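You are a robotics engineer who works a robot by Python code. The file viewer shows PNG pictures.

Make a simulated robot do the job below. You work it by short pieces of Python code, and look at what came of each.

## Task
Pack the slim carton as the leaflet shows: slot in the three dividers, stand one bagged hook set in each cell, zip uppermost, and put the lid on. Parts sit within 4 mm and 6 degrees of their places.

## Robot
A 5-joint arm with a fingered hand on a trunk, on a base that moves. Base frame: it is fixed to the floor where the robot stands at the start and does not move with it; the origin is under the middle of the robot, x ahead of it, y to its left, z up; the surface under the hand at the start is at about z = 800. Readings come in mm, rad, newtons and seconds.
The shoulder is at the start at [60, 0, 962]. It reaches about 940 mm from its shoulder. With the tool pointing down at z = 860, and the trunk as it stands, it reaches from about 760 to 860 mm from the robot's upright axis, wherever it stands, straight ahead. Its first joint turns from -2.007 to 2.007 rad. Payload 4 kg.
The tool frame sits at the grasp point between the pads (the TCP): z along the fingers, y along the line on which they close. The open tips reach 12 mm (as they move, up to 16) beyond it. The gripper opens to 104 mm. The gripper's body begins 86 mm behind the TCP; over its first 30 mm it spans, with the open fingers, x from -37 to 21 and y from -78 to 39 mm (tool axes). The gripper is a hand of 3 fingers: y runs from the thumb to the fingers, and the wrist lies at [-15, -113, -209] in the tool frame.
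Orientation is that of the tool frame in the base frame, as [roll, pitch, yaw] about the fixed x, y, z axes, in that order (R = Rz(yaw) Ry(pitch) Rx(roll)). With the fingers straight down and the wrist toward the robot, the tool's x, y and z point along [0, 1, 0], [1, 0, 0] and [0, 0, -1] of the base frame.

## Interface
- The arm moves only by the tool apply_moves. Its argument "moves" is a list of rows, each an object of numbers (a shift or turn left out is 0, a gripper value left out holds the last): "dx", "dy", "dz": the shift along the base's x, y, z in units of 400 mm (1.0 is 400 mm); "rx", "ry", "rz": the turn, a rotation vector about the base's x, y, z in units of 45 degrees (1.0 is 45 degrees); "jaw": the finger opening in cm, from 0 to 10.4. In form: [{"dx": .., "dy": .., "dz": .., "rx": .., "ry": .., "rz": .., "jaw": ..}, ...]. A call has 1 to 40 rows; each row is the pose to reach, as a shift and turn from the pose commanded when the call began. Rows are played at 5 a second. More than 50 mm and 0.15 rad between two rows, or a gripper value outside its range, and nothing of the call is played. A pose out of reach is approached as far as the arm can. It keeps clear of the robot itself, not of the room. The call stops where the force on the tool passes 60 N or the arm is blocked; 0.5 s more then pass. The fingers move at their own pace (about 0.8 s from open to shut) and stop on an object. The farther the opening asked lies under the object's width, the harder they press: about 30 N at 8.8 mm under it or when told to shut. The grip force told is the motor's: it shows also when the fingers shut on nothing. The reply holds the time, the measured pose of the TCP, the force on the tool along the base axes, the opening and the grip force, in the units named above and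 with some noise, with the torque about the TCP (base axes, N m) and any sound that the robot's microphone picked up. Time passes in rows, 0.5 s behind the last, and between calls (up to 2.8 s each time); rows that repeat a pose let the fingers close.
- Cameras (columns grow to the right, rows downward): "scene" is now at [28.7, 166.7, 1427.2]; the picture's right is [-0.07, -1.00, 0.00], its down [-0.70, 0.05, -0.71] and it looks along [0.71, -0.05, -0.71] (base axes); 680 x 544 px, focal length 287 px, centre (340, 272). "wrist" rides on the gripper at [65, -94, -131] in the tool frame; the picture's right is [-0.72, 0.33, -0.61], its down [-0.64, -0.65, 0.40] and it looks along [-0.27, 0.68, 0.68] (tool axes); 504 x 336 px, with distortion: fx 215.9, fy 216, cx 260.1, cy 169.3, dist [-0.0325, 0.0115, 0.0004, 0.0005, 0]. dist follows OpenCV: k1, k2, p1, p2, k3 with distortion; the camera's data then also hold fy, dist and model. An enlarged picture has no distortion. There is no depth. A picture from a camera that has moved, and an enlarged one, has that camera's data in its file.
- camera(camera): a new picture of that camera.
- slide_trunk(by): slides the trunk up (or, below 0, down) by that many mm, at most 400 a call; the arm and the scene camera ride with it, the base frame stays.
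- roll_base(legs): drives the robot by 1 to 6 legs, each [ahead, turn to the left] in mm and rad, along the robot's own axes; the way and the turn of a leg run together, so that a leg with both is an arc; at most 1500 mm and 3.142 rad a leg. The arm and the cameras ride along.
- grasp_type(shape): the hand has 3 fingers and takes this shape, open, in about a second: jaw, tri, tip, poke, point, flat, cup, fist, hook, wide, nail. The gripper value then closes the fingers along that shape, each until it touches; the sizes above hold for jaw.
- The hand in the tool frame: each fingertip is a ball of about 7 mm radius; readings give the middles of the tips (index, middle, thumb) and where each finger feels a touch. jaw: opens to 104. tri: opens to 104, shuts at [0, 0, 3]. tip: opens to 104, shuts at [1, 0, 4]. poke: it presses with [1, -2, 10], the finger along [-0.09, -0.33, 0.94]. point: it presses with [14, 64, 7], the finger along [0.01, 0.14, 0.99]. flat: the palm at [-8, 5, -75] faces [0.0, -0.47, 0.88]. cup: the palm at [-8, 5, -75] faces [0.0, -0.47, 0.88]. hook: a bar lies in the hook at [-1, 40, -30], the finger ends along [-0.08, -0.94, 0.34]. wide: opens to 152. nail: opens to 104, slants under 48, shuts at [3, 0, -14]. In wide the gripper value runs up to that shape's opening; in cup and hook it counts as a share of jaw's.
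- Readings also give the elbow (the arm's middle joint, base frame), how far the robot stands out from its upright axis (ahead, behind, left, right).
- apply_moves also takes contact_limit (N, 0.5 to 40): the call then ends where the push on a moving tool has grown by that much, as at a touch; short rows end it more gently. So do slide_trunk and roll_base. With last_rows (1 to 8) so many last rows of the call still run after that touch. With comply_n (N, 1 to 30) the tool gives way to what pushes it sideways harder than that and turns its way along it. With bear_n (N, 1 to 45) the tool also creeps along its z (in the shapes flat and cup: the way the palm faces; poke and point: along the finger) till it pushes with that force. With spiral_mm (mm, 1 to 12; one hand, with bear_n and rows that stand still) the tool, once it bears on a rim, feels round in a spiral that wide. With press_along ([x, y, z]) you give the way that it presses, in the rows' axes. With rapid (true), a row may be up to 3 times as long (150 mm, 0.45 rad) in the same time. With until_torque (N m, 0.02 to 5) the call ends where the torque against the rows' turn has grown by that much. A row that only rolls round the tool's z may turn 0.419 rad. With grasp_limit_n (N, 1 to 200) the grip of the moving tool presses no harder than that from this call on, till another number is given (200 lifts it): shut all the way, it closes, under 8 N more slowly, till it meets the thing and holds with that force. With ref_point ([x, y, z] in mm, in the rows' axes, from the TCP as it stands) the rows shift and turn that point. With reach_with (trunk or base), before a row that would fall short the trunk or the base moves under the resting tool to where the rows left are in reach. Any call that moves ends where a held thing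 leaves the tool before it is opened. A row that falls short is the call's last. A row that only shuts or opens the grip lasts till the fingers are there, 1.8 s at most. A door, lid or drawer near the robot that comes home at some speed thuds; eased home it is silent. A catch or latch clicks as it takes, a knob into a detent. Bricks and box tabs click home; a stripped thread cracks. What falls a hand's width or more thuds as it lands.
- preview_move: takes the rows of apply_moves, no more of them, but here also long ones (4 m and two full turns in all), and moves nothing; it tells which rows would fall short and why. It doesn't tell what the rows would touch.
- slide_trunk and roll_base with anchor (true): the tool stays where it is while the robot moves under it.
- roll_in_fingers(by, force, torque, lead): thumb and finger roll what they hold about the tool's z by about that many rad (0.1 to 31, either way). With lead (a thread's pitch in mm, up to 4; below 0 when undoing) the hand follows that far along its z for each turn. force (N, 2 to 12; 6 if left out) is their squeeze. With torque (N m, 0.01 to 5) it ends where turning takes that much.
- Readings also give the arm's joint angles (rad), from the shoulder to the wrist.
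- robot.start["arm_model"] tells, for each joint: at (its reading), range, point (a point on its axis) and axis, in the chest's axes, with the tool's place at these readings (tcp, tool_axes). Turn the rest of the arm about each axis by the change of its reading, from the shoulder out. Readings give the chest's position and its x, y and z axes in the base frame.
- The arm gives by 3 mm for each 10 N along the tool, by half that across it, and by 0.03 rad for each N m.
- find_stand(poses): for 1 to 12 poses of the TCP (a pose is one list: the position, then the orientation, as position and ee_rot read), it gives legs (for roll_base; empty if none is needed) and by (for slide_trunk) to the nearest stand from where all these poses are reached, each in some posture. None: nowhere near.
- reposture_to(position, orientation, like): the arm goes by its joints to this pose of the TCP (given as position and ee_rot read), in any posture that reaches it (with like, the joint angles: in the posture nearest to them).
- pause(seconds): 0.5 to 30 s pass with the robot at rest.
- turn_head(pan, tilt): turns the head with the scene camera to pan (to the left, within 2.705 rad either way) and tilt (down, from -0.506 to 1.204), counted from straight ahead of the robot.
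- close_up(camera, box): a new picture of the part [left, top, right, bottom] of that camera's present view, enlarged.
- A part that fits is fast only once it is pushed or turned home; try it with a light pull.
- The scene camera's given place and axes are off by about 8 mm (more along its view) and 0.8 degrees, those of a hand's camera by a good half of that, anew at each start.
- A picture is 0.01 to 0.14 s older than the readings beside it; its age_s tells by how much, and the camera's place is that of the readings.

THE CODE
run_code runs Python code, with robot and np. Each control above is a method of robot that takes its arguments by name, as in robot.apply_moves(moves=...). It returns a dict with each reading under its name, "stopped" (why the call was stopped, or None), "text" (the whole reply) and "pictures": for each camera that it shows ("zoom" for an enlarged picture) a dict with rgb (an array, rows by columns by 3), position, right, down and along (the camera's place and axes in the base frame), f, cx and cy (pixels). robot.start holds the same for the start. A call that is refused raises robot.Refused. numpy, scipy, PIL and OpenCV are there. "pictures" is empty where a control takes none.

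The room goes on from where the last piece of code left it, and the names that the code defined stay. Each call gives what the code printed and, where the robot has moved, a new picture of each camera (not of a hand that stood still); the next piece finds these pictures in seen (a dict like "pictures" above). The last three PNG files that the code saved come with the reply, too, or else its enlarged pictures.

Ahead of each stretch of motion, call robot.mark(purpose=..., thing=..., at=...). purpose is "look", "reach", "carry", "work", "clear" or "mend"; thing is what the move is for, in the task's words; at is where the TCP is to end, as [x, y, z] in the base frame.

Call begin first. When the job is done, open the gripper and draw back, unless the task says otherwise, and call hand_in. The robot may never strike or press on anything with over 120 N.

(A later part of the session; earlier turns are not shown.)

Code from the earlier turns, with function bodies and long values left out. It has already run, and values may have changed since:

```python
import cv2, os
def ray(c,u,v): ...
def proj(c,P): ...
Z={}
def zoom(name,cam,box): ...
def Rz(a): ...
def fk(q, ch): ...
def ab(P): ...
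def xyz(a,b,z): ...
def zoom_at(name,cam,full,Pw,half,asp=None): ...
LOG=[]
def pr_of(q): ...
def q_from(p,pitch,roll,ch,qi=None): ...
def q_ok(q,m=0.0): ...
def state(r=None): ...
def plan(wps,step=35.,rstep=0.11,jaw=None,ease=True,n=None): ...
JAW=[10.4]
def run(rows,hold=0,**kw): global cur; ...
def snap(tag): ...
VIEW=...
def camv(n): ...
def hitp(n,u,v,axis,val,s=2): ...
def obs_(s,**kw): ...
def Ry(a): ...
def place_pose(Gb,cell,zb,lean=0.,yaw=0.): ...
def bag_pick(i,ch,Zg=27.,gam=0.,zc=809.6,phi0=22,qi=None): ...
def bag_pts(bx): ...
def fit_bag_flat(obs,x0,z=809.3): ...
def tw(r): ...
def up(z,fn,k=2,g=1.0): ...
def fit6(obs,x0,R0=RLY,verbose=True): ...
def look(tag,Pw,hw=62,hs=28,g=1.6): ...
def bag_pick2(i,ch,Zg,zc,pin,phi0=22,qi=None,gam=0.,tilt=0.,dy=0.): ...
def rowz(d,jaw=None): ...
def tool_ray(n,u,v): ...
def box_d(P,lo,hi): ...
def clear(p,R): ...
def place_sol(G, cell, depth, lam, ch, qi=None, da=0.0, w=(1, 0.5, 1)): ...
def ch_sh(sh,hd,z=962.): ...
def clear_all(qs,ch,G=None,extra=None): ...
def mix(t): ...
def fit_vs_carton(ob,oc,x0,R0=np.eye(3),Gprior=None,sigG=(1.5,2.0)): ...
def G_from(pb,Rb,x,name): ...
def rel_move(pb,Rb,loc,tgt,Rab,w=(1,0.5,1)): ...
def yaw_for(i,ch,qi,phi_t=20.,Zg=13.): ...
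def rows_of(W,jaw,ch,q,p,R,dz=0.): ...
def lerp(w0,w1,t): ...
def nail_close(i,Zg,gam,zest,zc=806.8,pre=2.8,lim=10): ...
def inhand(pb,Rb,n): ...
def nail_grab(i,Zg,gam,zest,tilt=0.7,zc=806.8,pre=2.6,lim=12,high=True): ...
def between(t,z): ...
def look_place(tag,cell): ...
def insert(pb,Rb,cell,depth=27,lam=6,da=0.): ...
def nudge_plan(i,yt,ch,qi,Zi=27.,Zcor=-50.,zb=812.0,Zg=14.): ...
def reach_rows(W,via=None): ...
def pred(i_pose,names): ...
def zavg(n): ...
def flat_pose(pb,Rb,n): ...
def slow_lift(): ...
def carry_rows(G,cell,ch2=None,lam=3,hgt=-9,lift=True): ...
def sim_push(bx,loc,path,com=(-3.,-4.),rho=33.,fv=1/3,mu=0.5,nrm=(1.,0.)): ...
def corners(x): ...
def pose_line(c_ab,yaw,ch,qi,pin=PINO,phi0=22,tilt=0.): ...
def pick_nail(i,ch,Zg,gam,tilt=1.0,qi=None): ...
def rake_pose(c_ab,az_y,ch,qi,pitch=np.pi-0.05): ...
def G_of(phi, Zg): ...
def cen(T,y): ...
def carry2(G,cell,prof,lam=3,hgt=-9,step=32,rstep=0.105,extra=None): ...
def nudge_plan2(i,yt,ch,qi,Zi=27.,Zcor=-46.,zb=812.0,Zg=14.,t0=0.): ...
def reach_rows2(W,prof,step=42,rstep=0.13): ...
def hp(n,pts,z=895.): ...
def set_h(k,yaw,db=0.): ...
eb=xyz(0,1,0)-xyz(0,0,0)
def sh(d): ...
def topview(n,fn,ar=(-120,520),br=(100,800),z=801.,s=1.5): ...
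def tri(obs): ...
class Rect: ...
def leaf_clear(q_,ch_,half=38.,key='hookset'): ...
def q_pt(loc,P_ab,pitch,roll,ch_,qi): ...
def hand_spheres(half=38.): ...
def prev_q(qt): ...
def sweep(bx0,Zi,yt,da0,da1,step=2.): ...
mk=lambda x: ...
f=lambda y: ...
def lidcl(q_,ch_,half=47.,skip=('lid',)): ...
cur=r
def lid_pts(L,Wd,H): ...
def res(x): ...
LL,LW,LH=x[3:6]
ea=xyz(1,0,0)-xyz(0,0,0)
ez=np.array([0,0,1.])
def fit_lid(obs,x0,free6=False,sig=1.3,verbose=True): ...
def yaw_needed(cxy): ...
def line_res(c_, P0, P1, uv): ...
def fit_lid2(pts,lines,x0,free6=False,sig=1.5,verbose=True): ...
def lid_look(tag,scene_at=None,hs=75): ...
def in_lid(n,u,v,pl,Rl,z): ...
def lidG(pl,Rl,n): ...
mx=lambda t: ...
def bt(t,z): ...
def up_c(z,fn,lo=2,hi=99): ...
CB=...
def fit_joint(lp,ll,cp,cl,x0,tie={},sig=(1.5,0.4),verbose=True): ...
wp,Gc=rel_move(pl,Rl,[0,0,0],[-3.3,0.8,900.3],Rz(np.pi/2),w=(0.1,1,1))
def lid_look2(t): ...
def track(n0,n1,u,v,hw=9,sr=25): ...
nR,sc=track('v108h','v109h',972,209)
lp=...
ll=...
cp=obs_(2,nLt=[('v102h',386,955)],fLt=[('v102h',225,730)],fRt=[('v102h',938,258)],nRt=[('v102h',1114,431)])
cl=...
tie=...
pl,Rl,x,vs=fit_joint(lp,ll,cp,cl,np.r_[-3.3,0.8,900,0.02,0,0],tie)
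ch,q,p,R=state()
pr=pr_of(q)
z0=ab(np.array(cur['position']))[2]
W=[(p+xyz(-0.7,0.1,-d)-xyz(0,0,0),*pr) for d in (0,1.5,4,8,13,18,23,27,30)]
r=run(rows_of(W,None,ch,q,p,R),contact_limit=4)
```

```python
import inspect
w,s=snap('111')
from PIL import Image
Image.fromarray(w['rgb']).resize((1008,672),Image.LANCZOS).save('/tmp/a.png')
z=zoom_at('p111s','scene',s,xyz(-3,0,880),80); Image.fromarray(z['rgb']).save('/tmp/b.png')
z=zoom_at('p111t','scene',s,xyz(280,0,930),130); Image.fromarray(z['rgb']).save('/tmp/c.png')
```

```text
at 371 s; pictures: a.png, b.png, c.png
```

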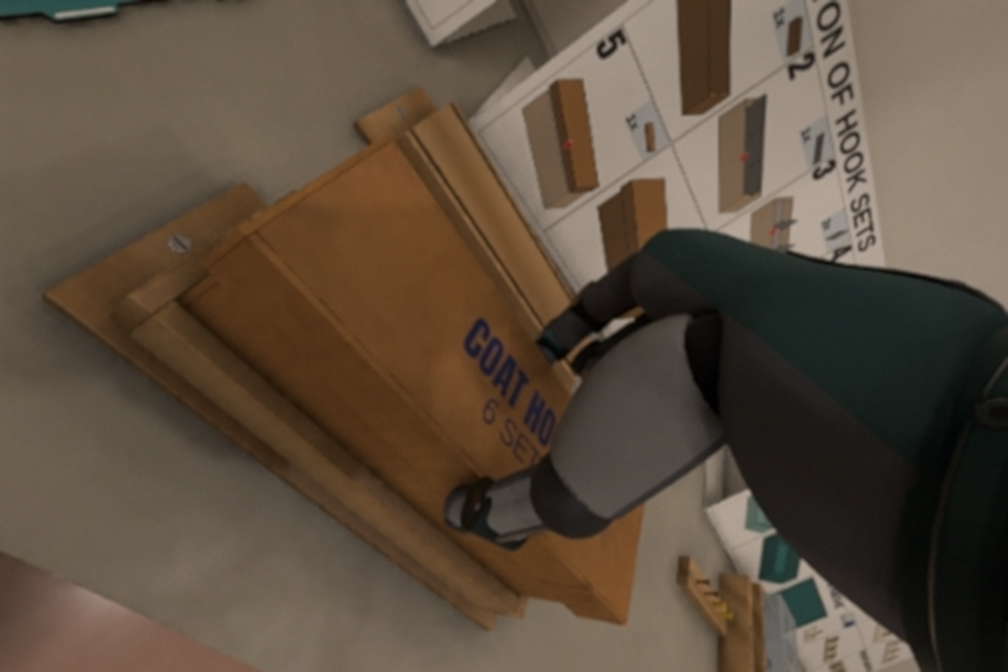

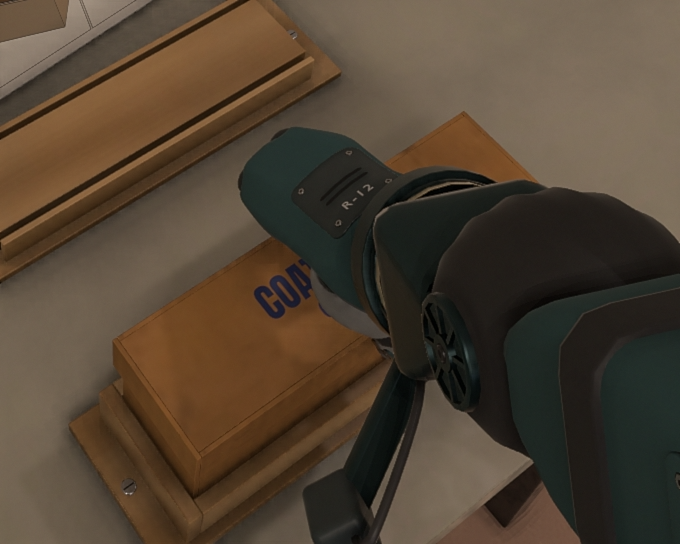

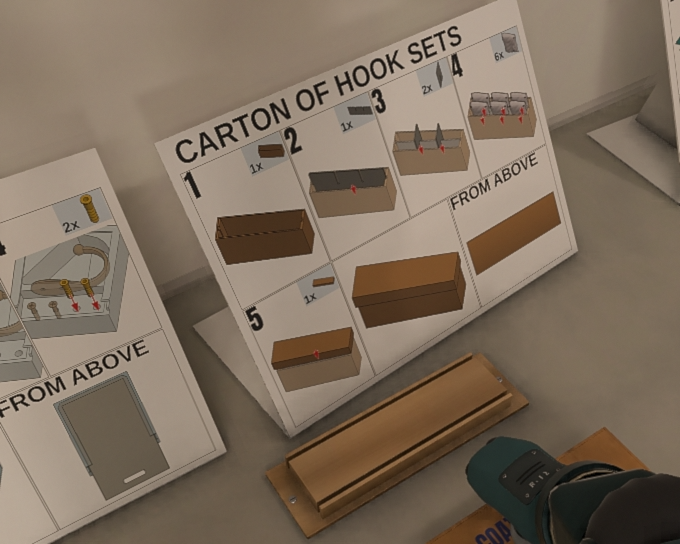

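```python
p=np.array(cur['position'])
robot.mark(purpose='work',thing='lid',at=[float(p[0]),float(p[1]),float(p[2]-2)])
r=run([sh((0,0,-d)) for d in (1,2,3,4,5,6)],contact_limit=10)
print(r['text'])
```

```text
t 372.1 stop None abz [ -1.6   1.8 890.9] F [1.1 1.5 8.9] T [0.03, -0.03, -0.07] open 57.0 grip 15.6 q [-1.154  0.002  2.327  0.122 -0.464] cz 973.0
    touch: [[-1.3, 31.3, 4.0], -, [-1.0, -33.5, 2.9]]
time: 372.1
position: [515.0, -5.6, 890.9]
ee_rot: [-3.135, 0.289, 1.774]
force: [0.8, 1.7, 8.9]
wrist_torque: [0.03, -0.03, -0.07]
opening: 57.0
finger_force: 15.6
shape: tip
fingertips: [[-0.6, 35.0, 3.9], [-9.3, -1.7, -59.0], [-1.6, -37.8, 3.3]]
touch: [[-1.3, 31.3, 4.0], -, [-1.0, -33.5, 2.9]]
joint angles: [-1.154, 0.002, 0.0, 2.327, 0.0, 0.122, -0.464]
elbow: [118.1, 62.8, 1311.9]
joints allow a turn about the tool's z of: [0.0, 0.0]
trunk travel left (down, up): [-486.0, 504.0]
robot x, y, heading: [60.3, 127.9, -1.318]
stands out: [286.0, 286.0, 459.0, 326.0]
chest position: [65.1, 127.5, 973.0]
chest axes: [[0.2494, -0.9684, 0.0004], [0.9684, 0.2494, 0.0003], [-0.0004, 0.0003, 1.0]]
head pan, tilt: [0.948, 0.852]
at 372 s; pictures: scene, wrist
```

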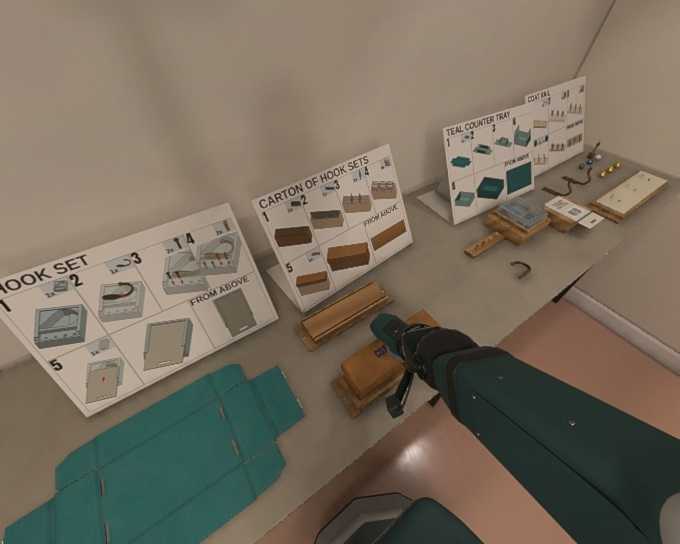

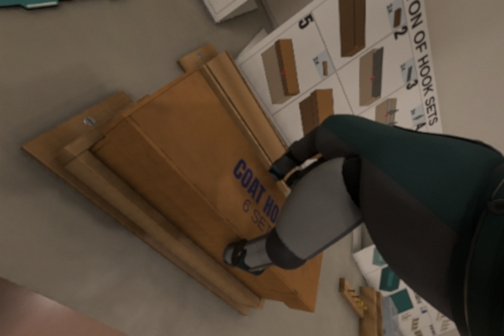

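```python
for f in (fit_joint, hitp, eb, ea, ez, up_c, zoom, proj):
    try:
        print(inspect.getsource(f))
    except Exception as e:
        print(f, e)
w,s=snap('112')
z1=zoom('v112c','wrist',[70,100,160,160]); up_c(z1,'/tmp/c.png'); VIEW['v112c']='112w'
z2=zoom('v112d','wrist',[240,262,330,322]); up_c(z2,'/tmp/a.png'); VIEW['v112d']='112w'
z3=zoom_at('v112e','scene',s,xyz(-6,108,880),30); up_c(z3,'/tmp/b.png'); VIEW['v112e']='112s'
```

```text
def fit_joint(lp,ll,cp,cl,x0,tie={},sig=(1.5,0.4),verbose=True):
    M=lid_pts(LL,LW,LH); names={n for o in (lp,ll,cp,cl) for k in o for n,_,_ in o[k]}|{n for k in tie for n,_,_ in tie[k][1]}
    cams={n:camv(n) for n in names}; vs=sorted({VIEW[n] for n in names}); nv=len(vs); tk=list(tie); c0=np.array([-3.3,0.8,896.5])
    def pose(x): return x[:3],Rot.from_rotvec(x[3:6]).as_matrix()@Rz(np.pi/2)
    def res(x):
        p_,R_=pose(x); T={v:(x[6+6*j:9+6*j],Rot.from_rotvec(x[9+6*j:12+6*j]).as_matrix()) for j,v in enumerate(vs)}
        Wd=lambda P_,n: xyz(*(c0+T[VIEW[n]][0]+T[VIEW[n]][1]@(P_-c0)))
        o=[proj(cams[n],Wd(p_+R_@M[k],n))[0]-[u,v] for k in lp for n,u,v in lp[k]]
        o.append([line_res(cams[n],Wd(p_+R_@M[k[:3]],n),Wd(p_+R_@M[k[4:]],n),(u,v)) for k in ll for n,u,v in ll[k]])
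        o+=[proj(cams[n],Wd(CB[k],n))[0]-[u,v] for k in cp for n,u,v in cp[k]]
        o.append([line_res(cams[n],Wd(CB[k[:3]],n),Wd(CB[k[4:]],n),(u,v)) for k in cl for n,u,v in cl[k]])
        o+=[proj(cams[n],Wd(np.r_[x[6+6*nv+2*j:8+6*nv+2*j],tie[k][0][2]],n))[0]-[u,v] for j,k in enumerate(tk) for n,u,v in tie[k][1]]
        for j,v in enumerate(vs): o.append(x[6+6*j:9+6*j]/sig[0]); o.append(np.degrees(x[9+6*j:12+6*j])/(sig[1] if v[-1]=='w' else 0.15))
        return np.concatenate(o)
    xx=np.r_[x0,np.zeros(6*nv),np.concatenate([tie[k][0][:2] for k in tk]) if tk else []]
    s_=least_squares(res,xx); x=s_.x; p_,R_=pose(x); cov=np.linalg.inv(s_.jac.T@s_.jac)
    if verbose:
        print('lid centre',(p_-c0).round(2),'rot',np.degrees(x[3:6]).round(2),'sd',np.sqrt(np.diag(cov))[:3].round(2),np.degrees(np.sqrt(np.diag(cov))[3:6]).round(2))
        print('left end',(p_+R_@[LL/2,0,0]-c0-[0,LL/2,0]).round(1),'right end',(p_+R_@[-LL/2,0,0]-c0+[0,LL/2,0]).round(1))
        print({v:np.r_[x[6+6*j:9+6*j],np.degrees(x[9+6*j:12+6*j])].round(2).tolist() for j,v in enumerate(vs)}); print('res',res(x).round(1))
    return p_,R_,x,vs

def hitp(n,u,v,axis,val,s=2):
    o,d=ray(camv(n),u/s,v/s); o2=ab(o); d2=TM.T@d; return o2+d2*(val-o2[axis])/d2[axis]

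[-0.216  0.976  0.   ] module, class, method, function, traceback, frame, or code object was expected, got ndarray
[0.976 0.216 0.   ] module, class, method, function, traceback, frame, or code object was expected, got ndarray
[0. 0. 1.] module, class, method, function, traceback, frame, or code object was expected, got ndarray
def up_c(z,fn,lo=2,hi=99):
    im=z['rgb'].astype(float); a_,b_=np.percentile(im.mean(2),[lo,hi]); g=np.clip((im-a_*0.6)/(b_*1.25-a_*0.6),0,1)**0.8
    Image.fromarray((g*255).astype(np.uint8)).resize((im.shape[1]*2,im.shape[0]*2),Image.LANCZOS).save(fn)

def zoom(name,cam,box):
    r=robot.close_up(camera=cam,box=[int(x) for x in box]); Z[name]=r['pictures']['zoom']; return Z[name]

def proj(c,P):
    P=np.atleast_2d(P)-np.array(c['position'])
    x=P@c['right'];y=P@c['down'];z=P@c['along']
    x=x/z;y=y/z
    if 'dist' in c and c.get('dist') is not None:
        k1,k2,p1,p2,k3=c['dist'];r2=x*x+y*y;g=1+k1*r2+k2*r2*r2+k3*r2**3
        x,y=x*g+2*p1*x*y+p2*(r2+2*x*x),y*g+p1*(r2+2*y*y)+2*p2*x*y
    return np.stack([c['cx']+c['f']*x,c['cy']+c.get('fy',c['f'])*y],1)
at 372 s; pictures: c.png, a.png, b.png
```

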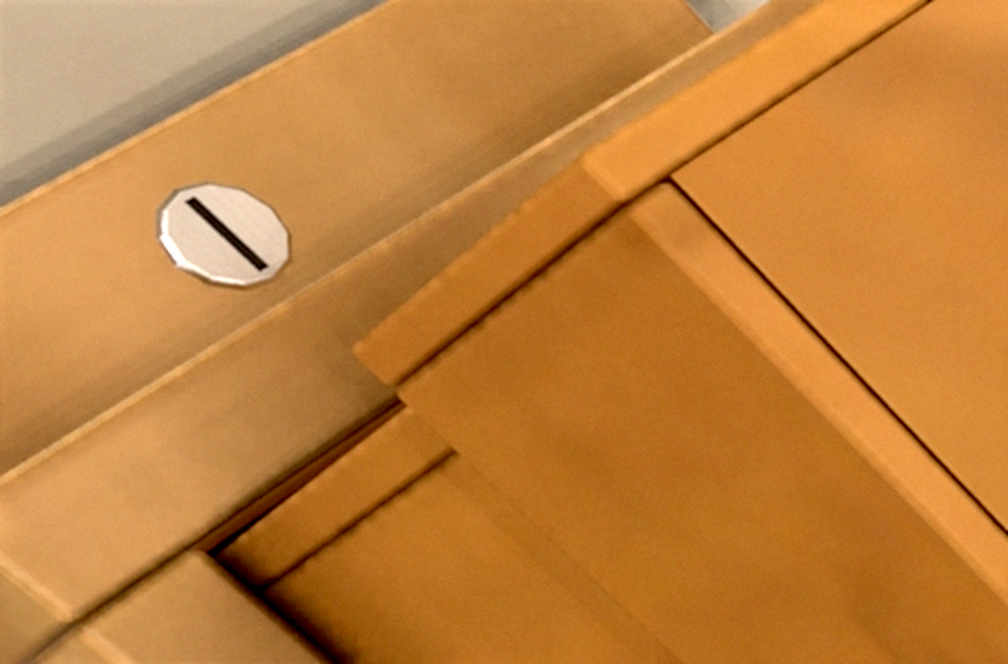

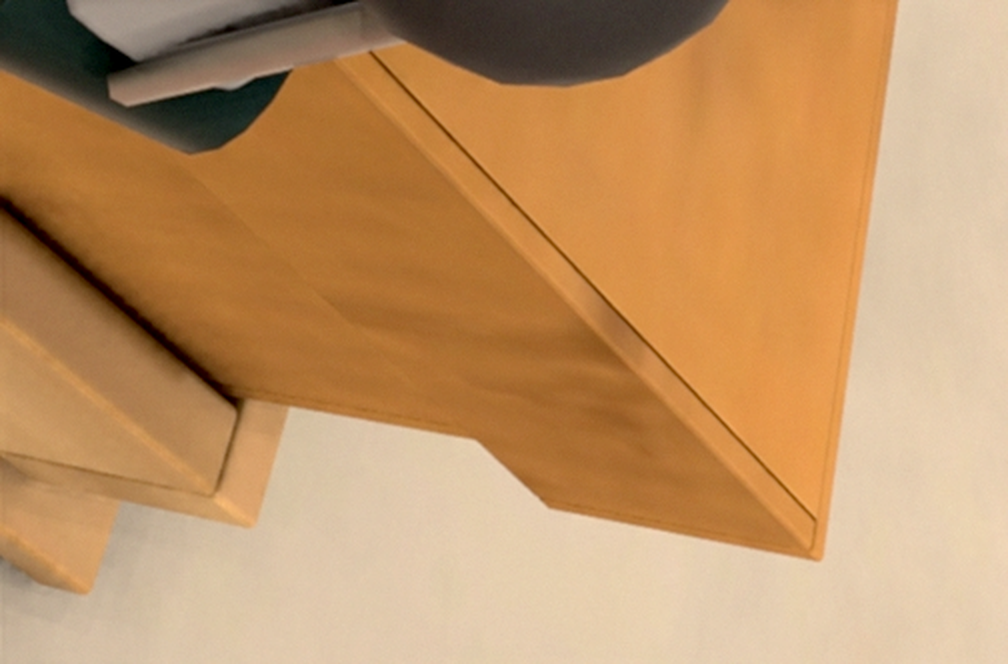

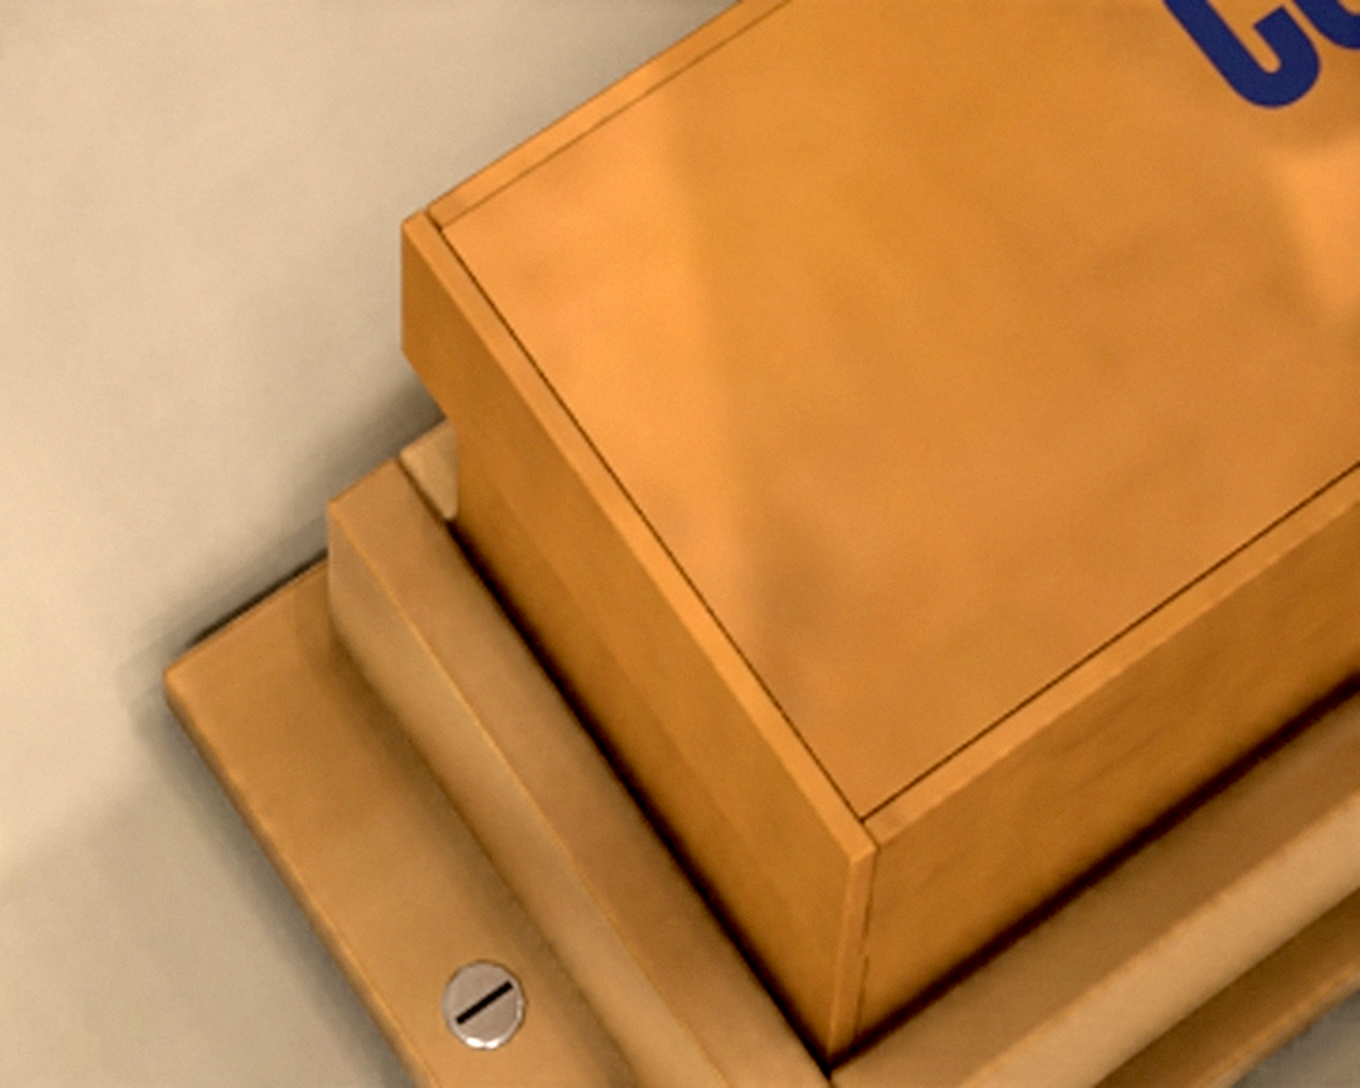

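```python
print(CB, LL,LW,LH)
def tri2(obs):
    A_=np.zeros((3,3)); b_=np.zeros(3)
    for n,u,v in obs:
        o,d=ray(camv(n),u/2,v/2); d=d/np.linalg.norm(d); M_=np.eye(3)-np.outer(d,d); A_+=M_; b_+=M_@o
    return ab(np.linalg.solve(A_,b_))
print('near-left top',tri2([('v112c',583,157),('v112e',858,860)]).round(1))
print('screw',tri2([('v112c',226,234),('v112e',484,1004)]).round(1))
print('rail inner corner',tri2([('v112c',204,552),('v112e',831,1078)]).round(1))
for nm,n,u,v,ax,val in [('NL top','v112c',583,157,1,110.35),('NL top','v112c',583,157,0,-34.8),('NL bot','v112c',355,348,1,110.35),('NL bot','v112c',355,348,0,-34.8),
   ('NR top','v112d',820,558,1,-108.75),('NR top','v112d',820,558,0,-34.8),('NR bot','v112d',549,507,1,-108.75),('NR bot','v112d',549,507,0,-34.8),
   ('FL top','v112e',403,222,0,28.2),('FL bot','v112e',402,348,0,28.2),('NL top','v112e',858,860,0,-34.8)]:
    print(nm,n,hitp(n,u,v,ax,val).round(1))
```

```text
{'nLt': array([-31.75, 106.45, 896.5 ]), 'nLb': array([-31.75, 106.45, 810.  ]), 'fLt': array([ 25.15, 106.45, 896.5 ]), 'fLb': array([ 25.15, 106.45, 810.  ]), 'nRt': array([ -31.75, -104.85,  896.5 ]), 'nRb': array([ -31.75, -104.85,  810.  ]), 'fRt': array([  25.15, -104.85,  896.5 ]), 'fRb': array([  25.15, -104.85,  810.  ])} 219.1337969557578 63.018616781180555 26.513900335432655
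near-left top [-32.5 109.2 897. ]
screw [ -0.6 122.8 804.7]
rail inner corner [-29.8 106.6 832.5]
NL top v112c [-13.4 110.4 867.5]
NL top v112c [-34.8 108.2 902.1]
NL bot v112c [-14.2 110.4 834.8]
NL bot v112c [-34.8 108.2 876.9]
NR top v112d [ -33.8 -108.7  898.8]
NR top v112d [ -34.8 -105.1  900.5]
NR bot v112d [ -33.9 -108.7  872.5]
NR bot v112d [ -34.8 -105.7  874.4]
FL top v112e [ 28.2 111.7 903.8]
FL bot v112e [ 28.2 111.9 878.4]
NL top v112e [-34.8 111.7 903.5]
at 372 s; pictures: none, as the robot has not moved
```

```python
ks=[k for k in Z if k.startswith('v10') or k.startswith('v11')]
print([(k,Z[k]['rgb'].shape[:2]) for k in ks])
for k in ks:
    if k.endswith('e'): print(k,np.round(Z[k]['position'],1),np.round(Z[k]['along'],4),round(Z[k]['f']),round(Z[k]['cx']),round(Z[k]['cy']))
```

```text
[('v10w', (336, 504)), ('v10s', (544, 680)), ('v10a', (332, 504)), ('v10b', (332, 504)), ('v10h', (544, 680)), ('v11w', (336, 504)), ('v11s', (544, 680)), ('v11a', (332, 504)), ('v11b', (332, 504)), ('v11h', (544, 680)), ('v100w', (336, 504)), ('v100s', (544, 680)), ('v100h', (544, 680)), ('v100b', (332, 504)), ('v101w', (336, 504)), ('v101s', (544, 680)), ('v101h', (544, 680)), ('v101l', (544, 680)), ('v101m', (544, 680)), ('v102w', (336, 504)), ('v102s', (544, 680)), ('v102h', (544, 680)), ('v102g', (544, 680)), ('v102a', (332, 504)), ('v103w', (336, 504)), ('v103s', (544, 680)), ('v103b', (332, 504)), ('v103g', (544, 680)), ('v104w', (336, 504)), ('v104s', (544, 680)), ('v104b', (332, 504)), ('v105w', (336, 504)), ('v105s', (544, 680)), ('v105b', (332, 504)), ('v105g', (544, 680)), ('v106w', (336, 504)), ('v106s', (544, 680)), ('v106b', (332, 504)), ('v106g', (544, 680)), ('v107w', (336, 504)), ('v107s', (544, 680)), ('v107a', (332, 504)), ('v107b', (332, 504)), ('v108w',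 (336, 504)), ('v108s', (544, 680)), ('v108a', (332, 504)), ('v108b', (332, 504)), ('v108h', (544, 680)), ('v108c', (332, 504)), ('v108d', (332, 504)), ('v108e', (544, 680)), ('v109w', (336, 504)), ('v109s', (544, 680)), ('v109c', (332, 504)), ('v109d', (332, 504)), ('v109e', (544, 680)), ('v109a', (332, 504)), ('v109h', (544, 680)), ('v110w', (336, 504)), ('v110s', (544, 680)), ('v110c', (332, 504)), ('v110d', (332, 504)), ('v110e', (544, 680)), ('v110a', (332, 504)), ('v110h', (544, 680)), ('v112c', (332, 504)), ('v112d', (332, 504)), ('v112e', (544, 680))]
v108e [ 297.4  197.9 1431.9] [ 0.614 -0.239 -0.752] 3255 193 -895
v109e [ 297.3  197.9 1431.9] [ 0.614 -0.239 -0.752] 3255 193 -895
v110e [ 297.2  197.8 1431.9] [ 0.614 -0.239 -0.752] 3255 193 -895
v112e [ 296.7  198.2 1432.1] [ 0.615 -0.239 -0.752] 3255 193 -918
at 372 s; pictures: none, as the robot has not moved
```

```python
up_c(Z['v108e'],'/tmp/a.png')
up_c(Z['v108d'],'/tmp/b.png')
up_c(Z['v108c'],'/tmp/c.png')
```

```text
at 372 s; pictures: a.png, b.png, c.png
```

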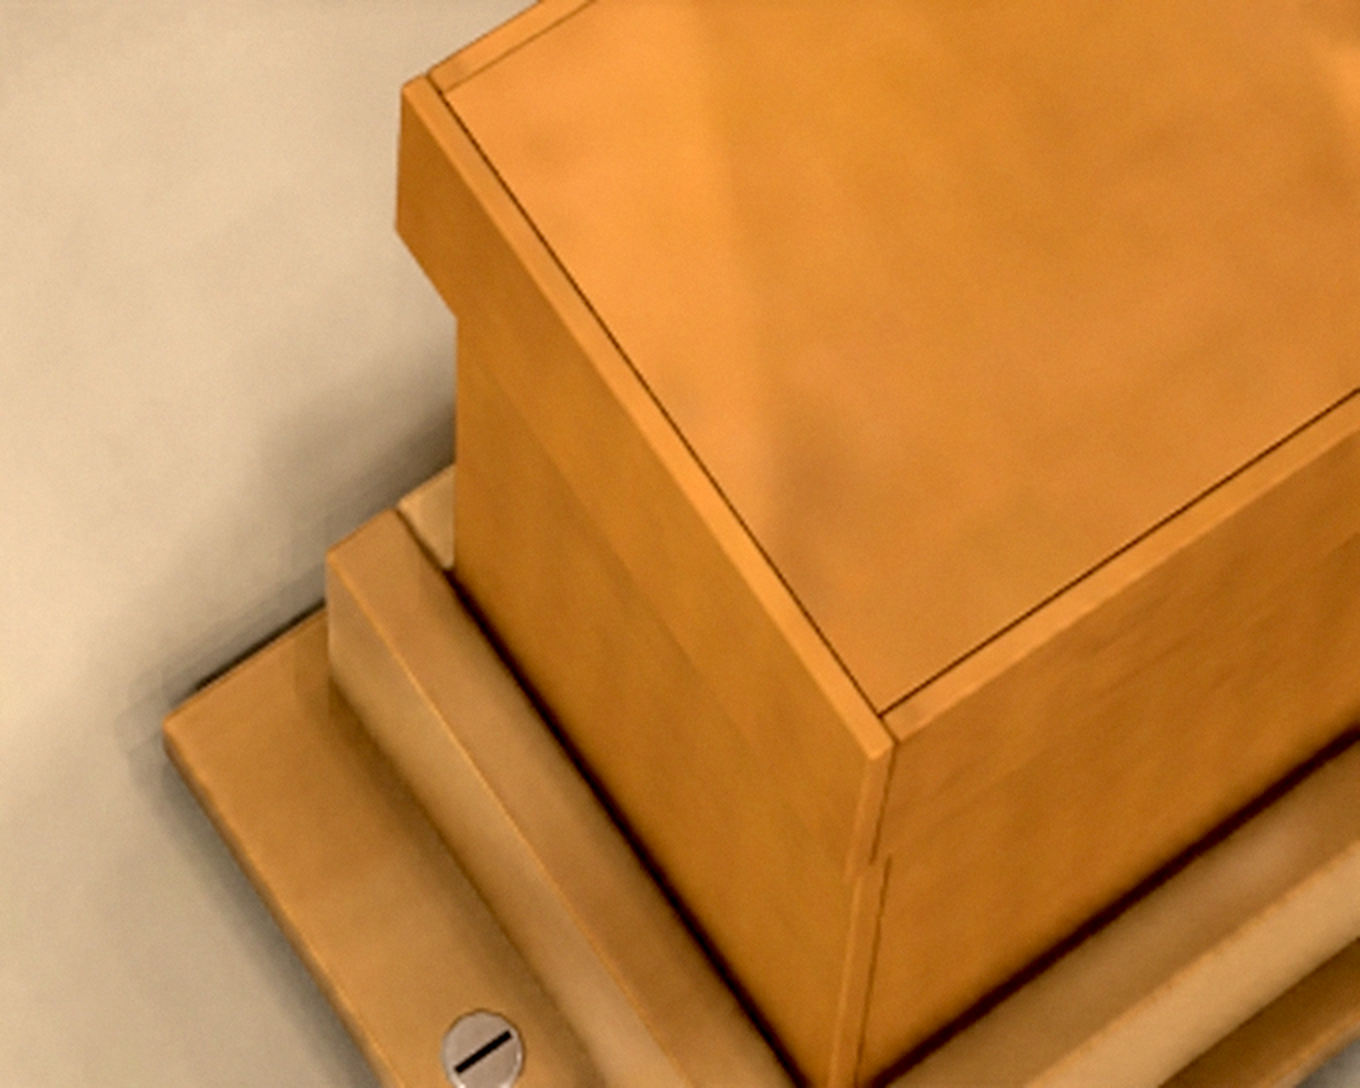

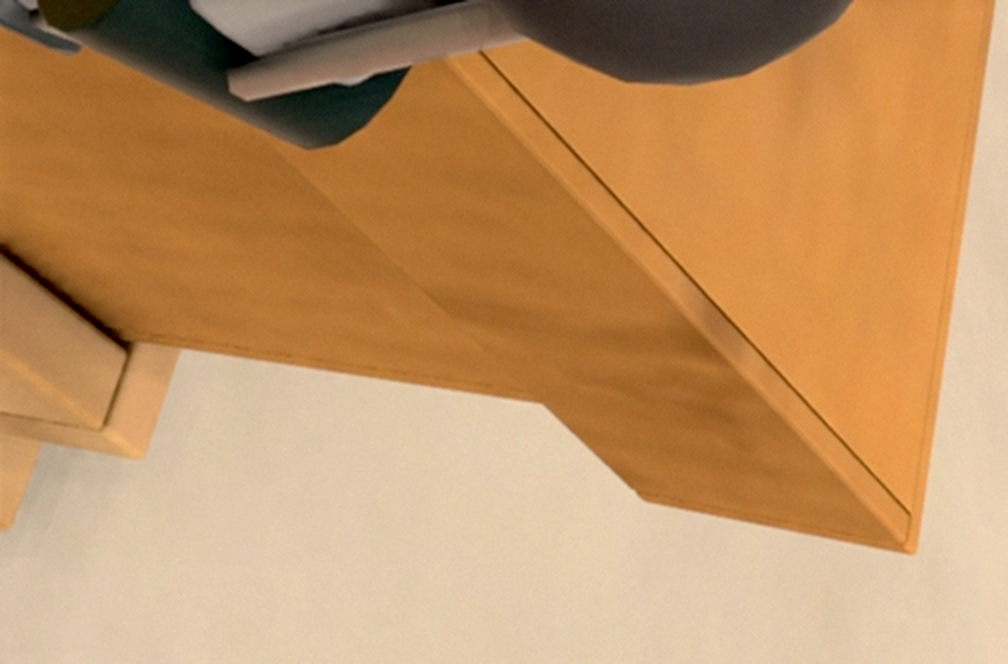

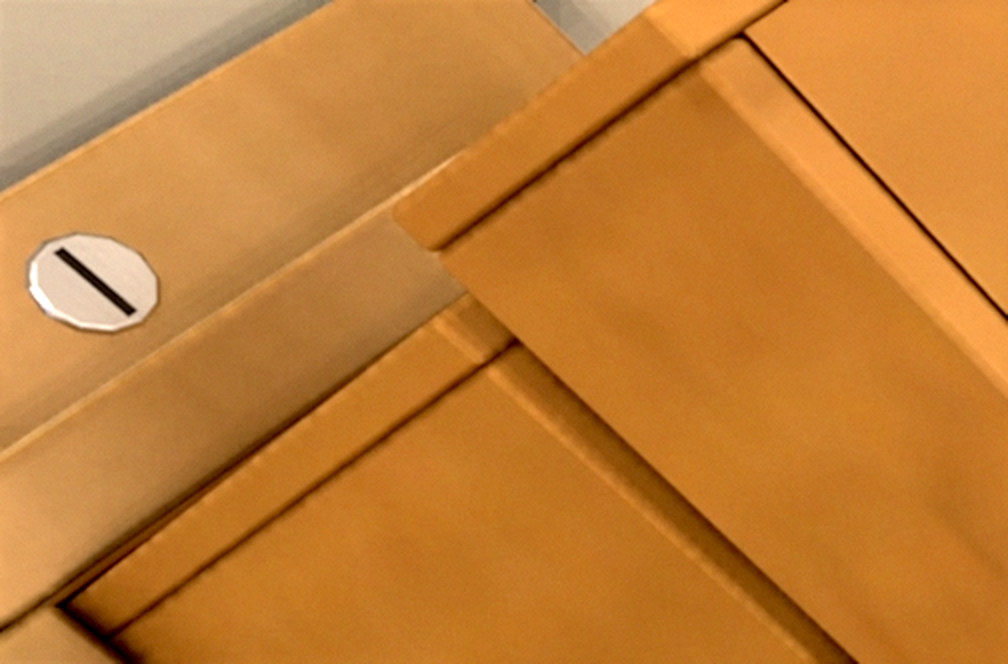

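```python
h=lambda L:[(n,u/2,v/2) for n,u,v in L]
lp_={'fLt':h([('v112c',583,157),('v112e',858,860)]),'fLb':h([('v112c',355,348)]),'nLt':h([('v112d',821,559)]),'nLb':h([('v112d',549,508)]),
     'fRt':h([('v112e',403,222)]),'fRb':h([('v112e',402,349)])}
ll_={'fLt-fRt':h([('v112c',790,8)]),'nLt-nRt':h([('v112d',896,5)]),'fRt-nRt':h([('v112e',735,3)])}
cp_={'nLt':h([('v108c',433,322)])}
cl_={'nLt-nLb':h([('v108c',70,598),('v112c',222,548),('v112c',398,409),('v108e',848,900),('v108e',831,1080),('v112e',834,1050)]),
     'nRt-nRb':h([('v108d',180,350),('v108d',540,403),('v112d',290,408),('v112d',476,439)]),
     'fLt-fLb':h([('v108e',457,330),('v108e',455,550),('v112e',458,440),('v112e',457,505)])}
tie_={'screw':(np.array([-1,123,805.]),h([('v108c',93,282),('v112c',226,234),('v108e',483,1052),('v112e',484,1004)])),
      'r1':(np.array([-32,107,834.]),h([('v108c',56,605),('v112c',204,552),('v112e',831,1078)])),
      'r2':(np.array([-32,-105,834.]),h([('v108d',128,347),('v112d',238,403)])),
      'r3':(np.array([-40,-105,834.]),h([('v108d',106,427),('v112d',216,493)])),
      'r4':(np.array([-40,-113,834.]),h([('v108d',140,458),('v112d',251,526)])),
      'r5':(np.array([33,115,834.]),h([('v108e',330,555),('v112e',330,508)])),
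      'pl':(np.array([45,130,805.]),h([('v108e',167,720),('v112e',167,672)]))}
for zr in (832,834,836):
    for k in ('r1','r2','r3','r4','r5'): tie_[k][0][2]=zr
    o_=fit_joint(lp_,ll_,cp_,cl_,np.r_[-3.3,0.8,872,0,0,0],tie=tie_)
```

```text
lid centre [  0.43  -0.73 -24.84] rot [-0.33 -0.06 -0.01] sd [0.17 0.12 0.6 ] [0.17 0.22 0.09]
left end [  0.4  -0.7 -25.5] right end [  0.4  -0.7 -24.2]
{'108s': [1.83, 0.71, -0.85, -0.11, 0.16, -0.17], '108w': [0.75, 0.43, 0.29, 0.26, -0.4, -0.37], '112s': [0.17, 1.53, 4.32, 0.03, -0.01, 0.01], '112w': [1.65, -1.32, -0.09, 0.3, -0.29, -0.33]}
res [-1.5 -2.2 -0.7 -0.7 -0.1 -1.5 -0.5  0.5  0.  -1.5  0.1  0.7  1.8  1.2 -4.6 -1.2 -0.5  0.3 -0.7  0.3 -1.2  0.4  2.5 -0.4  0.8 -1.3  1.2 -1.   0.8 -1.3  0.1
  0.   0.3  0.3  0.3  0.2  0.6 -0.9 -0.4 -0.3  1.2 -0.8  0.6 -0.6  1.1 -1.9 -2.5  0.1 -0.4 -0.1  0.3 -0.3  0.1  0.3 -0.1  0.  -0.  -0.   0.  -0.2  0.4  0.2
 -0.4  0.3 -0.3 -0.3  0.3  1.2  0.5 -0.6 -0.7  1.  -1.1  0.5  0.3  0.2  0.6 -1.  -0.9  0.1  1.   2.9  0.2 -0.   0.1  1.1 -0.9 -0.1  0.8 -0.7 -0.8]
lid centre [  0.47  -0.73 -24.57] rot [-0.21 -0.06 -0.01] sd [0.17 0.11 0.6 ] [0.17 0.22 0.09]
left end [  0.5  -0.7 -25. ] right end [  0.5  -0.7 -24.2]
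{'108s': [1.75, 0.78, -1.0, -0.12, 0.17, -0.17], '108w': [0.68, 0.44, 0.61, 0.26, -0.32, -0.31], '112s': [0.09, 1.57, 3.75, 0.02, -0.02, -0.03], '112w': [1.5, -1.28, -0.15, 0.28, -0.34, -0.27]}
res [-1.3 -2.  -1.  -0.7 -0.4 -1.6 -0.5  0.7 -0.  -1.6  0.1  0.6  1.5  1.2 -4.7 -1.3 -0.7  0.3 -0.5  0.4 -1.2  0.3  2.5 -0.3  0.5 -1.3  1.  -1.   0.9 -1.3  0.1
 -0.1  0.2  0.3  0.4  0.1  1.1 -1.2 -0.4 -0.9  1.2 -0.8  0.2 -0.6  0.4 -0.3 -2.5  0.1 -0.3 -0.1  0.3 -0.3  0.2  0.3 -0.2  0.1  0.  -0.1 -0.  -0.2  0.3  0.2
 -0.3  0.4 -0.2 -0.4  0.2  1.2  0.5 -0.7 -0.8  1.1 -1.1  0.5  0.3  0.4  0.6 -0.8 -0.8  0.1  1.   2.5  0.2 -0.1 -0.2  1.  -0.9 -0.1  0.7 -0.8 -0.7]
lid centre [  0.5   -0.72 -24.28] rot [-0.08 -0.06 -0.  ] sd [0.17 0.11 0.6 ] [0.17 0.22 0.09]
left end [  0.5  -0.7 -24.4] right end [  0.5  -0.7 -24.1]
{'108s': [1.67, 0.85, -1.16, -0.13, 0.18, -0.17], '108w': [0.61, 0.45, 0.91, 0.26, -0.25, -0.24], '112s': [0.01, 1.61, 3.17, 0.01, -0.03, -0.08], '112w': [1.35, -1.25, -0.21, 0.27, -0.39, -0.21]}
res [-1.  -1.8 -1.3 -0.6 -0.8 -1.7 -0.4  0.8 -0.1 -1.8  0.1  0.5  1.3  1.2 -4.8 -1.4 -0.9  0.3 -0.3  0.5 -1.2  0.3  2.6 -0.2  0.2 -1.2  0.8 -1.   1.  -1.4  0.1
 -0.2  0.1  0.3  0.6  0.1  1.6 -1.4 -0.5 -1.4  1.1 -0.8 -0.3 -0.7 -0.2  1.2 -2.6  0.1 -0.3 -0.1  0.2 -0.3  0.2  0.3 -0.2  0.1  0.1 -0.1 -0.1 -0.2  0.3  0.2
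 -0.3  0.4 -0.2 -0.4  0.2  1.1  0.6 -0.8 -0.9  1.2 -1.1  0.4  0.3  0.6  0.6 -0.6 -0.6  0.   1.1  2.1  0.1 -0.2 -0.5  0.9 -0.8 -0.1  0.7 -1.  -0.5]
at 372 s; pictures: none, as the robot has not moved
```

```python
import re
for i,r in enumerate(LOG):
    t=r.get('text','')
    ls=[l for l in t.split('\n') if re.search('click|thud|sound|heard|crack|snap',l,re.I)]
    if ls: print(i,r.get('time'),ls)
print(len(LOG))
for i,r in enumerate(LOG):
    f=r.get('force')
    if f is not None and np.linalg.norm(f)>6: print(i,r.get('time'),f,np.round(ab(np.array(r['position'])),0))
```

```text
97 217.5 ['heard: thud']
155
45 117.3 [0.9, 0.1, 6.8] [ -26. -252.  811.]
67 149.8 [-1.4, 0.2, 8.3] [  88. -269.  804.]
92 204.5 [-1.4, 1.1, 6.7] [ -19. -350.  803.]
101 231.7 [-0.1, 1.8, 8.0] [ 71. 152. 804.]
105 242.0 [1.6, -0.8, 7.8] [ 94. 147. 802.]
134 317.0 [-0.9, -1.0, 6.4] [288. 690. 803.]
154 372.1 [0.8, 1.7, 8.9] [ -2.   2. 891.]
at 372 s; pictures: none, as the robot has not moved
```

```python
p=np.array(cur['position'])
robot.mark(purpose='work',thing='lid',at=[float(p[0]),float(p[1]),float(p[2]-1)])
r=run([sh((0,0,-d)) for d in (1.5,3,4.5,6,7.5)],contact_limit=9)
print(r['text'])
```

```text
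t 373.8 stop stopped in row 5: the force on the tool changed by as much as was asked; the commanded pose now lies on the row's line, as far along as the tool got abz [ -0.8   0.9 889.5] F [0.1 1.1 5.4] T [0.0, -0.1, -0.04] open 57.0 grip 15.2 q [-1.154  0.002  2.325  0.122 -0.464] cz 972.9
    touch: [[-0.9, 30.7, 4.0], -, [-0.1, -33.2, 2.6]]
time: 373.8
position: [516.0, -6.3, 889.5]
ee_rot: [-3.135, 0.289, 1.774]
force: [-0.1, 1.1, 5.4]
wrist_torque: [0.0, -0.1, -0.04]
opening: 57.0
finger_force: 15.2
shape: tip
fingertips: [[-0.6, 35.0, 3.9], [-9.3, -1.7, -59.0], [-1.6, -37.8, 3.3]]
touch: [[-0.9, 30.7, 4.0], -, [-0.1, -33.2, 2.6]]
joint angles: [-1.154, 0.002, 0.0, 2.325, 0.0, 0.122, -0.464]
elbow: [118.1, 62.8, 1311.9]
joints allow a turn about the tool's z of: [0.0, 0.0]
trunk travel left (down, up): [-486.0, 504.0]
robot x, y, heading: [60.3, 127.8, -1.318]
stands out: [286.0, 286.0, 460.0, 326.0]
chest position: [65.3, 127.3, 972.9]
chest axes: [[0.2492, -0.9684, 0.0001], [0.9684, 0.2492, 0.0001], [-0.0001, 0.0001, 1.0]]
head pan, tilt: [0.948, 0.852]
stopped in row 5: the force on the tool changed by as much as was asked; the commanded pose now lies on the row's line, as far along as the tool got
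at 374 s; pictures: scene, wrist
```

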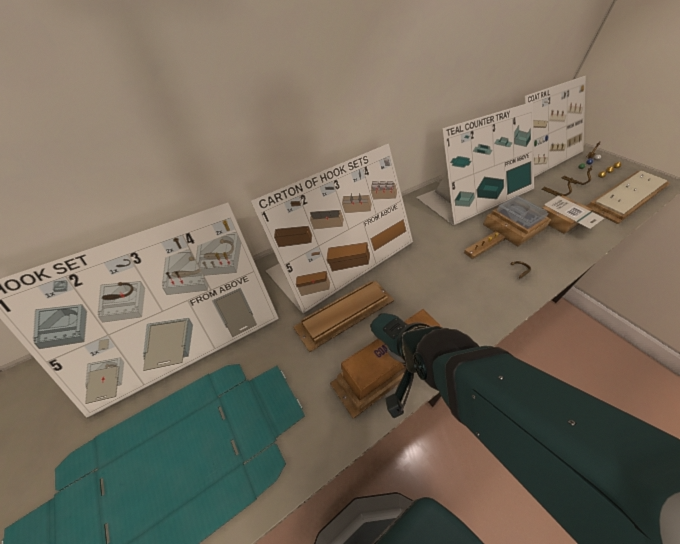

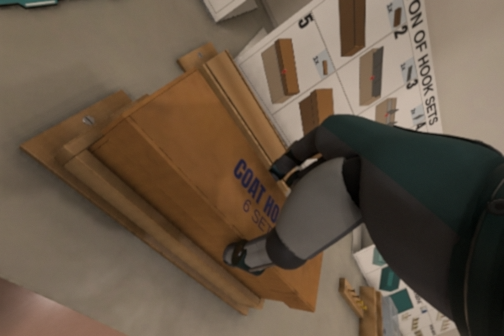

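```python
ch,q,p,R=state(); pit,rol=pr_of(q); pm=np.array(cur['position'])
back=np.array(cur['chest position'] if 'chest position' in cur else [65.3,127.3,973])-pm; back[2]=0; back/=np.linalg.norm(back)
end=pm+np.array([0,0,125.])+back*45
old=JAW[0]; JAW[0]=8.4
rows,qs=plan([(pm+[0,0,38],pit,rol,8.4),(end,pit-0.05,rol,8.4)],step=30)
JAW[0]=old
rows=[{'jaw':8.4}]+rows
for r_,q_ in zip(rows[1:],qs): print(np.round(ab(fk(q_,ch)[0]),1),q_.round(2))
print(robot.preview_move(moves=rows)['text'][-300:])
```

```text
Traceback (most recent call last):
  File "code253", line 6, in <module>
    rows,qs=plan([(pm+[0,0,38],pit,rol,8.4),(end,pit-0.05,rol,8.4)],step=30)
            ~~~~^^^^^^^^^^^^^^^^^^^^^^^^^^^^^^^^^^^^^^^^^^^^^^^^^^^^^^^^^^^^
  File "code17", line 41, in plan
    if e>0.5 or not q_ok(qi): raise Exception(f'unreachable {ab(k[:3])} {qi} {e}')
                              ^^^^^^^^^^^^^^^^^^^^^^^^^^^^^^^^^^^^^^^^^^^^^^^^^^^^
Exception: unreachable [ -40.178   22.724 1014.5  ] [-1.166 -0.34   2.275  0.463 -0.464] 1.1371805845725668e-13
at 374 s; pictures: none, as the robot has not moved
```

```python
print([ (j['range']) for j in robot.start['arm_model']['joints']] if 'joints' in robot.start['arm_model'] else robot.start['arm_model'])
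for dz,bk,dp in [(125,0,-0.05),(125,20,-0.15),(125,45,-0.25),(110,30,-0.2),(100,0,0)]:
    qi,e=q_from(pm+[0,0,dz]+back*bk,pit+dp,rol,ch,q); print(dz,bk,dp,qi.round(2),q_ok(qi))
```

```text
{'at': [0.01152, 0.01239, 0.0, 1.86715, 0.0, 0.61628, -0.00942], 'range': [[-1.95477, 1.95477], [-0.31416, 2.70526], [0.0, 0.0], [0.03491, 2.56563], [0.0, 0.0], [-2.00713, 2.00713], [-3.00197, 3.00197]], 'point': [[60.0, -0.1, -99.9], [60.0, -0.1, 0.1], [61.2, -0.1, 101.9], [101.5, -0.6, 338.9], [221.0, -2.0, 340.1], [450.7, -4.6, 266.8], [492.9, -5.1, 210.9]], 'axis': [[0.0, 0.0001, -1.0], [0.0115, 0.9999, 0.0001], [0.0, 0.0, 0.0], [0.0115, 0.9999, 0.0001], [0.0, 0.0, 0.0], [0.0115, 0.9999, 0.0001], [0.6018, -0.0069, -0.7986]], 'slides': [False, False, False, False, False, False, False], 'tcp': [564.3, 8.9, 57.5], 'tool_axes': [[0.004, 1.0, -0.0056], [1.0, -0.004, 0.0], [0.0, -0.0056, -1.0]]}
125 0 -0.05 [-1.15 -0.2   2.16  0.44 -0.46] True
125 20 -0.15 [-1.16 -0.31  2.29  0.32 -0.46] True
125 45 -0.25 [-1.17 -0.43  2.43  0.2  -0.46] False
110 30 -0.2 [-1.16 -0.34  2.39  0.21 -0.46] False
100 0 0 [-1.15 -0.15  2.17  0.43 -0.46] True
at 374 s; pictures: none, as the robot has not moved
```

```python
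end=pm+np.array([0,0,125.])+back*8
old=JAW[0]; JAW[0]=8.4
rows,qs=plan([(pm+[0,0,38],pit,rol,8.4),(end,pit-0.05,rol,8.4)],step=30)
JAW[0]=old
rows=[{'jaw':8.4}]+rows
for r_,q_ in zip(rows[1:],qs): print(np.round(ab(fk(q_,ch)[0]),1),q_.round(2))
robot.mark(purpose='clear',thing='lid',at=[float(x) for x in end])
r=run(rows)
print(r['text'])
```

```text
[ -0.6   1.  908.8] [-1.15 -0.03  2.3   0.18 -0.46]
[ -1.    1.  936.2] [-1.15 -0.08  2.26  0.27 -0.46]
[ -2.9   1.8 969.1] [-1.15 -0.14  2.22  0.35 -0.46]
[ -5.6   3.4 996.3] [-1.15 -0.19  2.2   0.41 -0.46]
[  -7.8    4.8 1014.5] [-1.15 -0.23  2.18  0.44 -0.46]
t 376.9 stop None abz [  -9.     6.3 1010.5] F [ 0.2 -0.  -0.1] T [0.0, 0.02, -0.04] open 85.1 grip 0.0 q [-1.155 -0.225  2.189  0.442 -0.463] cz 973.0
time: 376.9
position: [506.9, -2.8, 1010.5]
ee_rot: [3.107, 0.304, 1.764]
force: [0.2, 0.0, -0.1]
wrist_torque: [0.0, 0.02, -0.04]
opening: 85.1
finger_force: 0.0
shape: tip
fingertips: [[-0.3, 49.6, 3.8], [-8.9, -3.6, -47.5], [0.5, -50.5, 2.9]]
joint angles: [-1.155, -0.225, 0.0, 2.189, 0.0, 0.442, -0.463]
elbow: [42.5, 76.9, 1312.3]
joints allow a turn about the tool's z of: [0.0, 0.0]
trunk travel left (down, up): [-486.0, 504.0]
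robot x, y, heading: [60.3, 127.9, -1.318]
stands out: [286.0, 286.0, 454.0, 326.0]
chest position: [65.6, 127.3, 973.0]
chest axes: [[0.2493, -0.9684, 0.0], [0.9684, 0.2493, -0.0002], [0.0003, 0.0, 1.0]]
head pan, tilt: [0.948, 0.852]
at 377 s; pictures: scene, wrist
```

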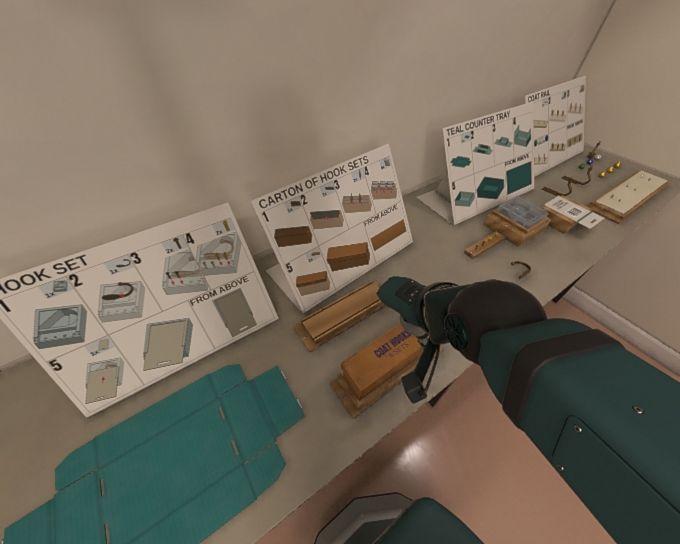

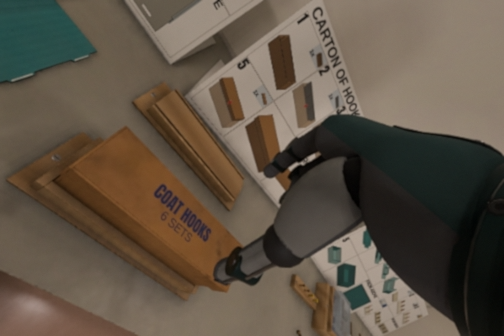

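```python
w,s=snap('113')
z3=zoom_at('v113e','scene',s,xyz(-6,108,880),30); up_c(z3,'/tmp/a.png')
z=zoom('v113a','wrist',[0,110,270,310]); up_c(z,'/tmp/b.png')
z=zoom_at('v113h','scene',s,xyz(-3,0,880),90); Image.fromarray(z['rgb']).save('/tmp/c.png')
```

```text
at 377 s; pictures: a.png, b.png, c.png
```

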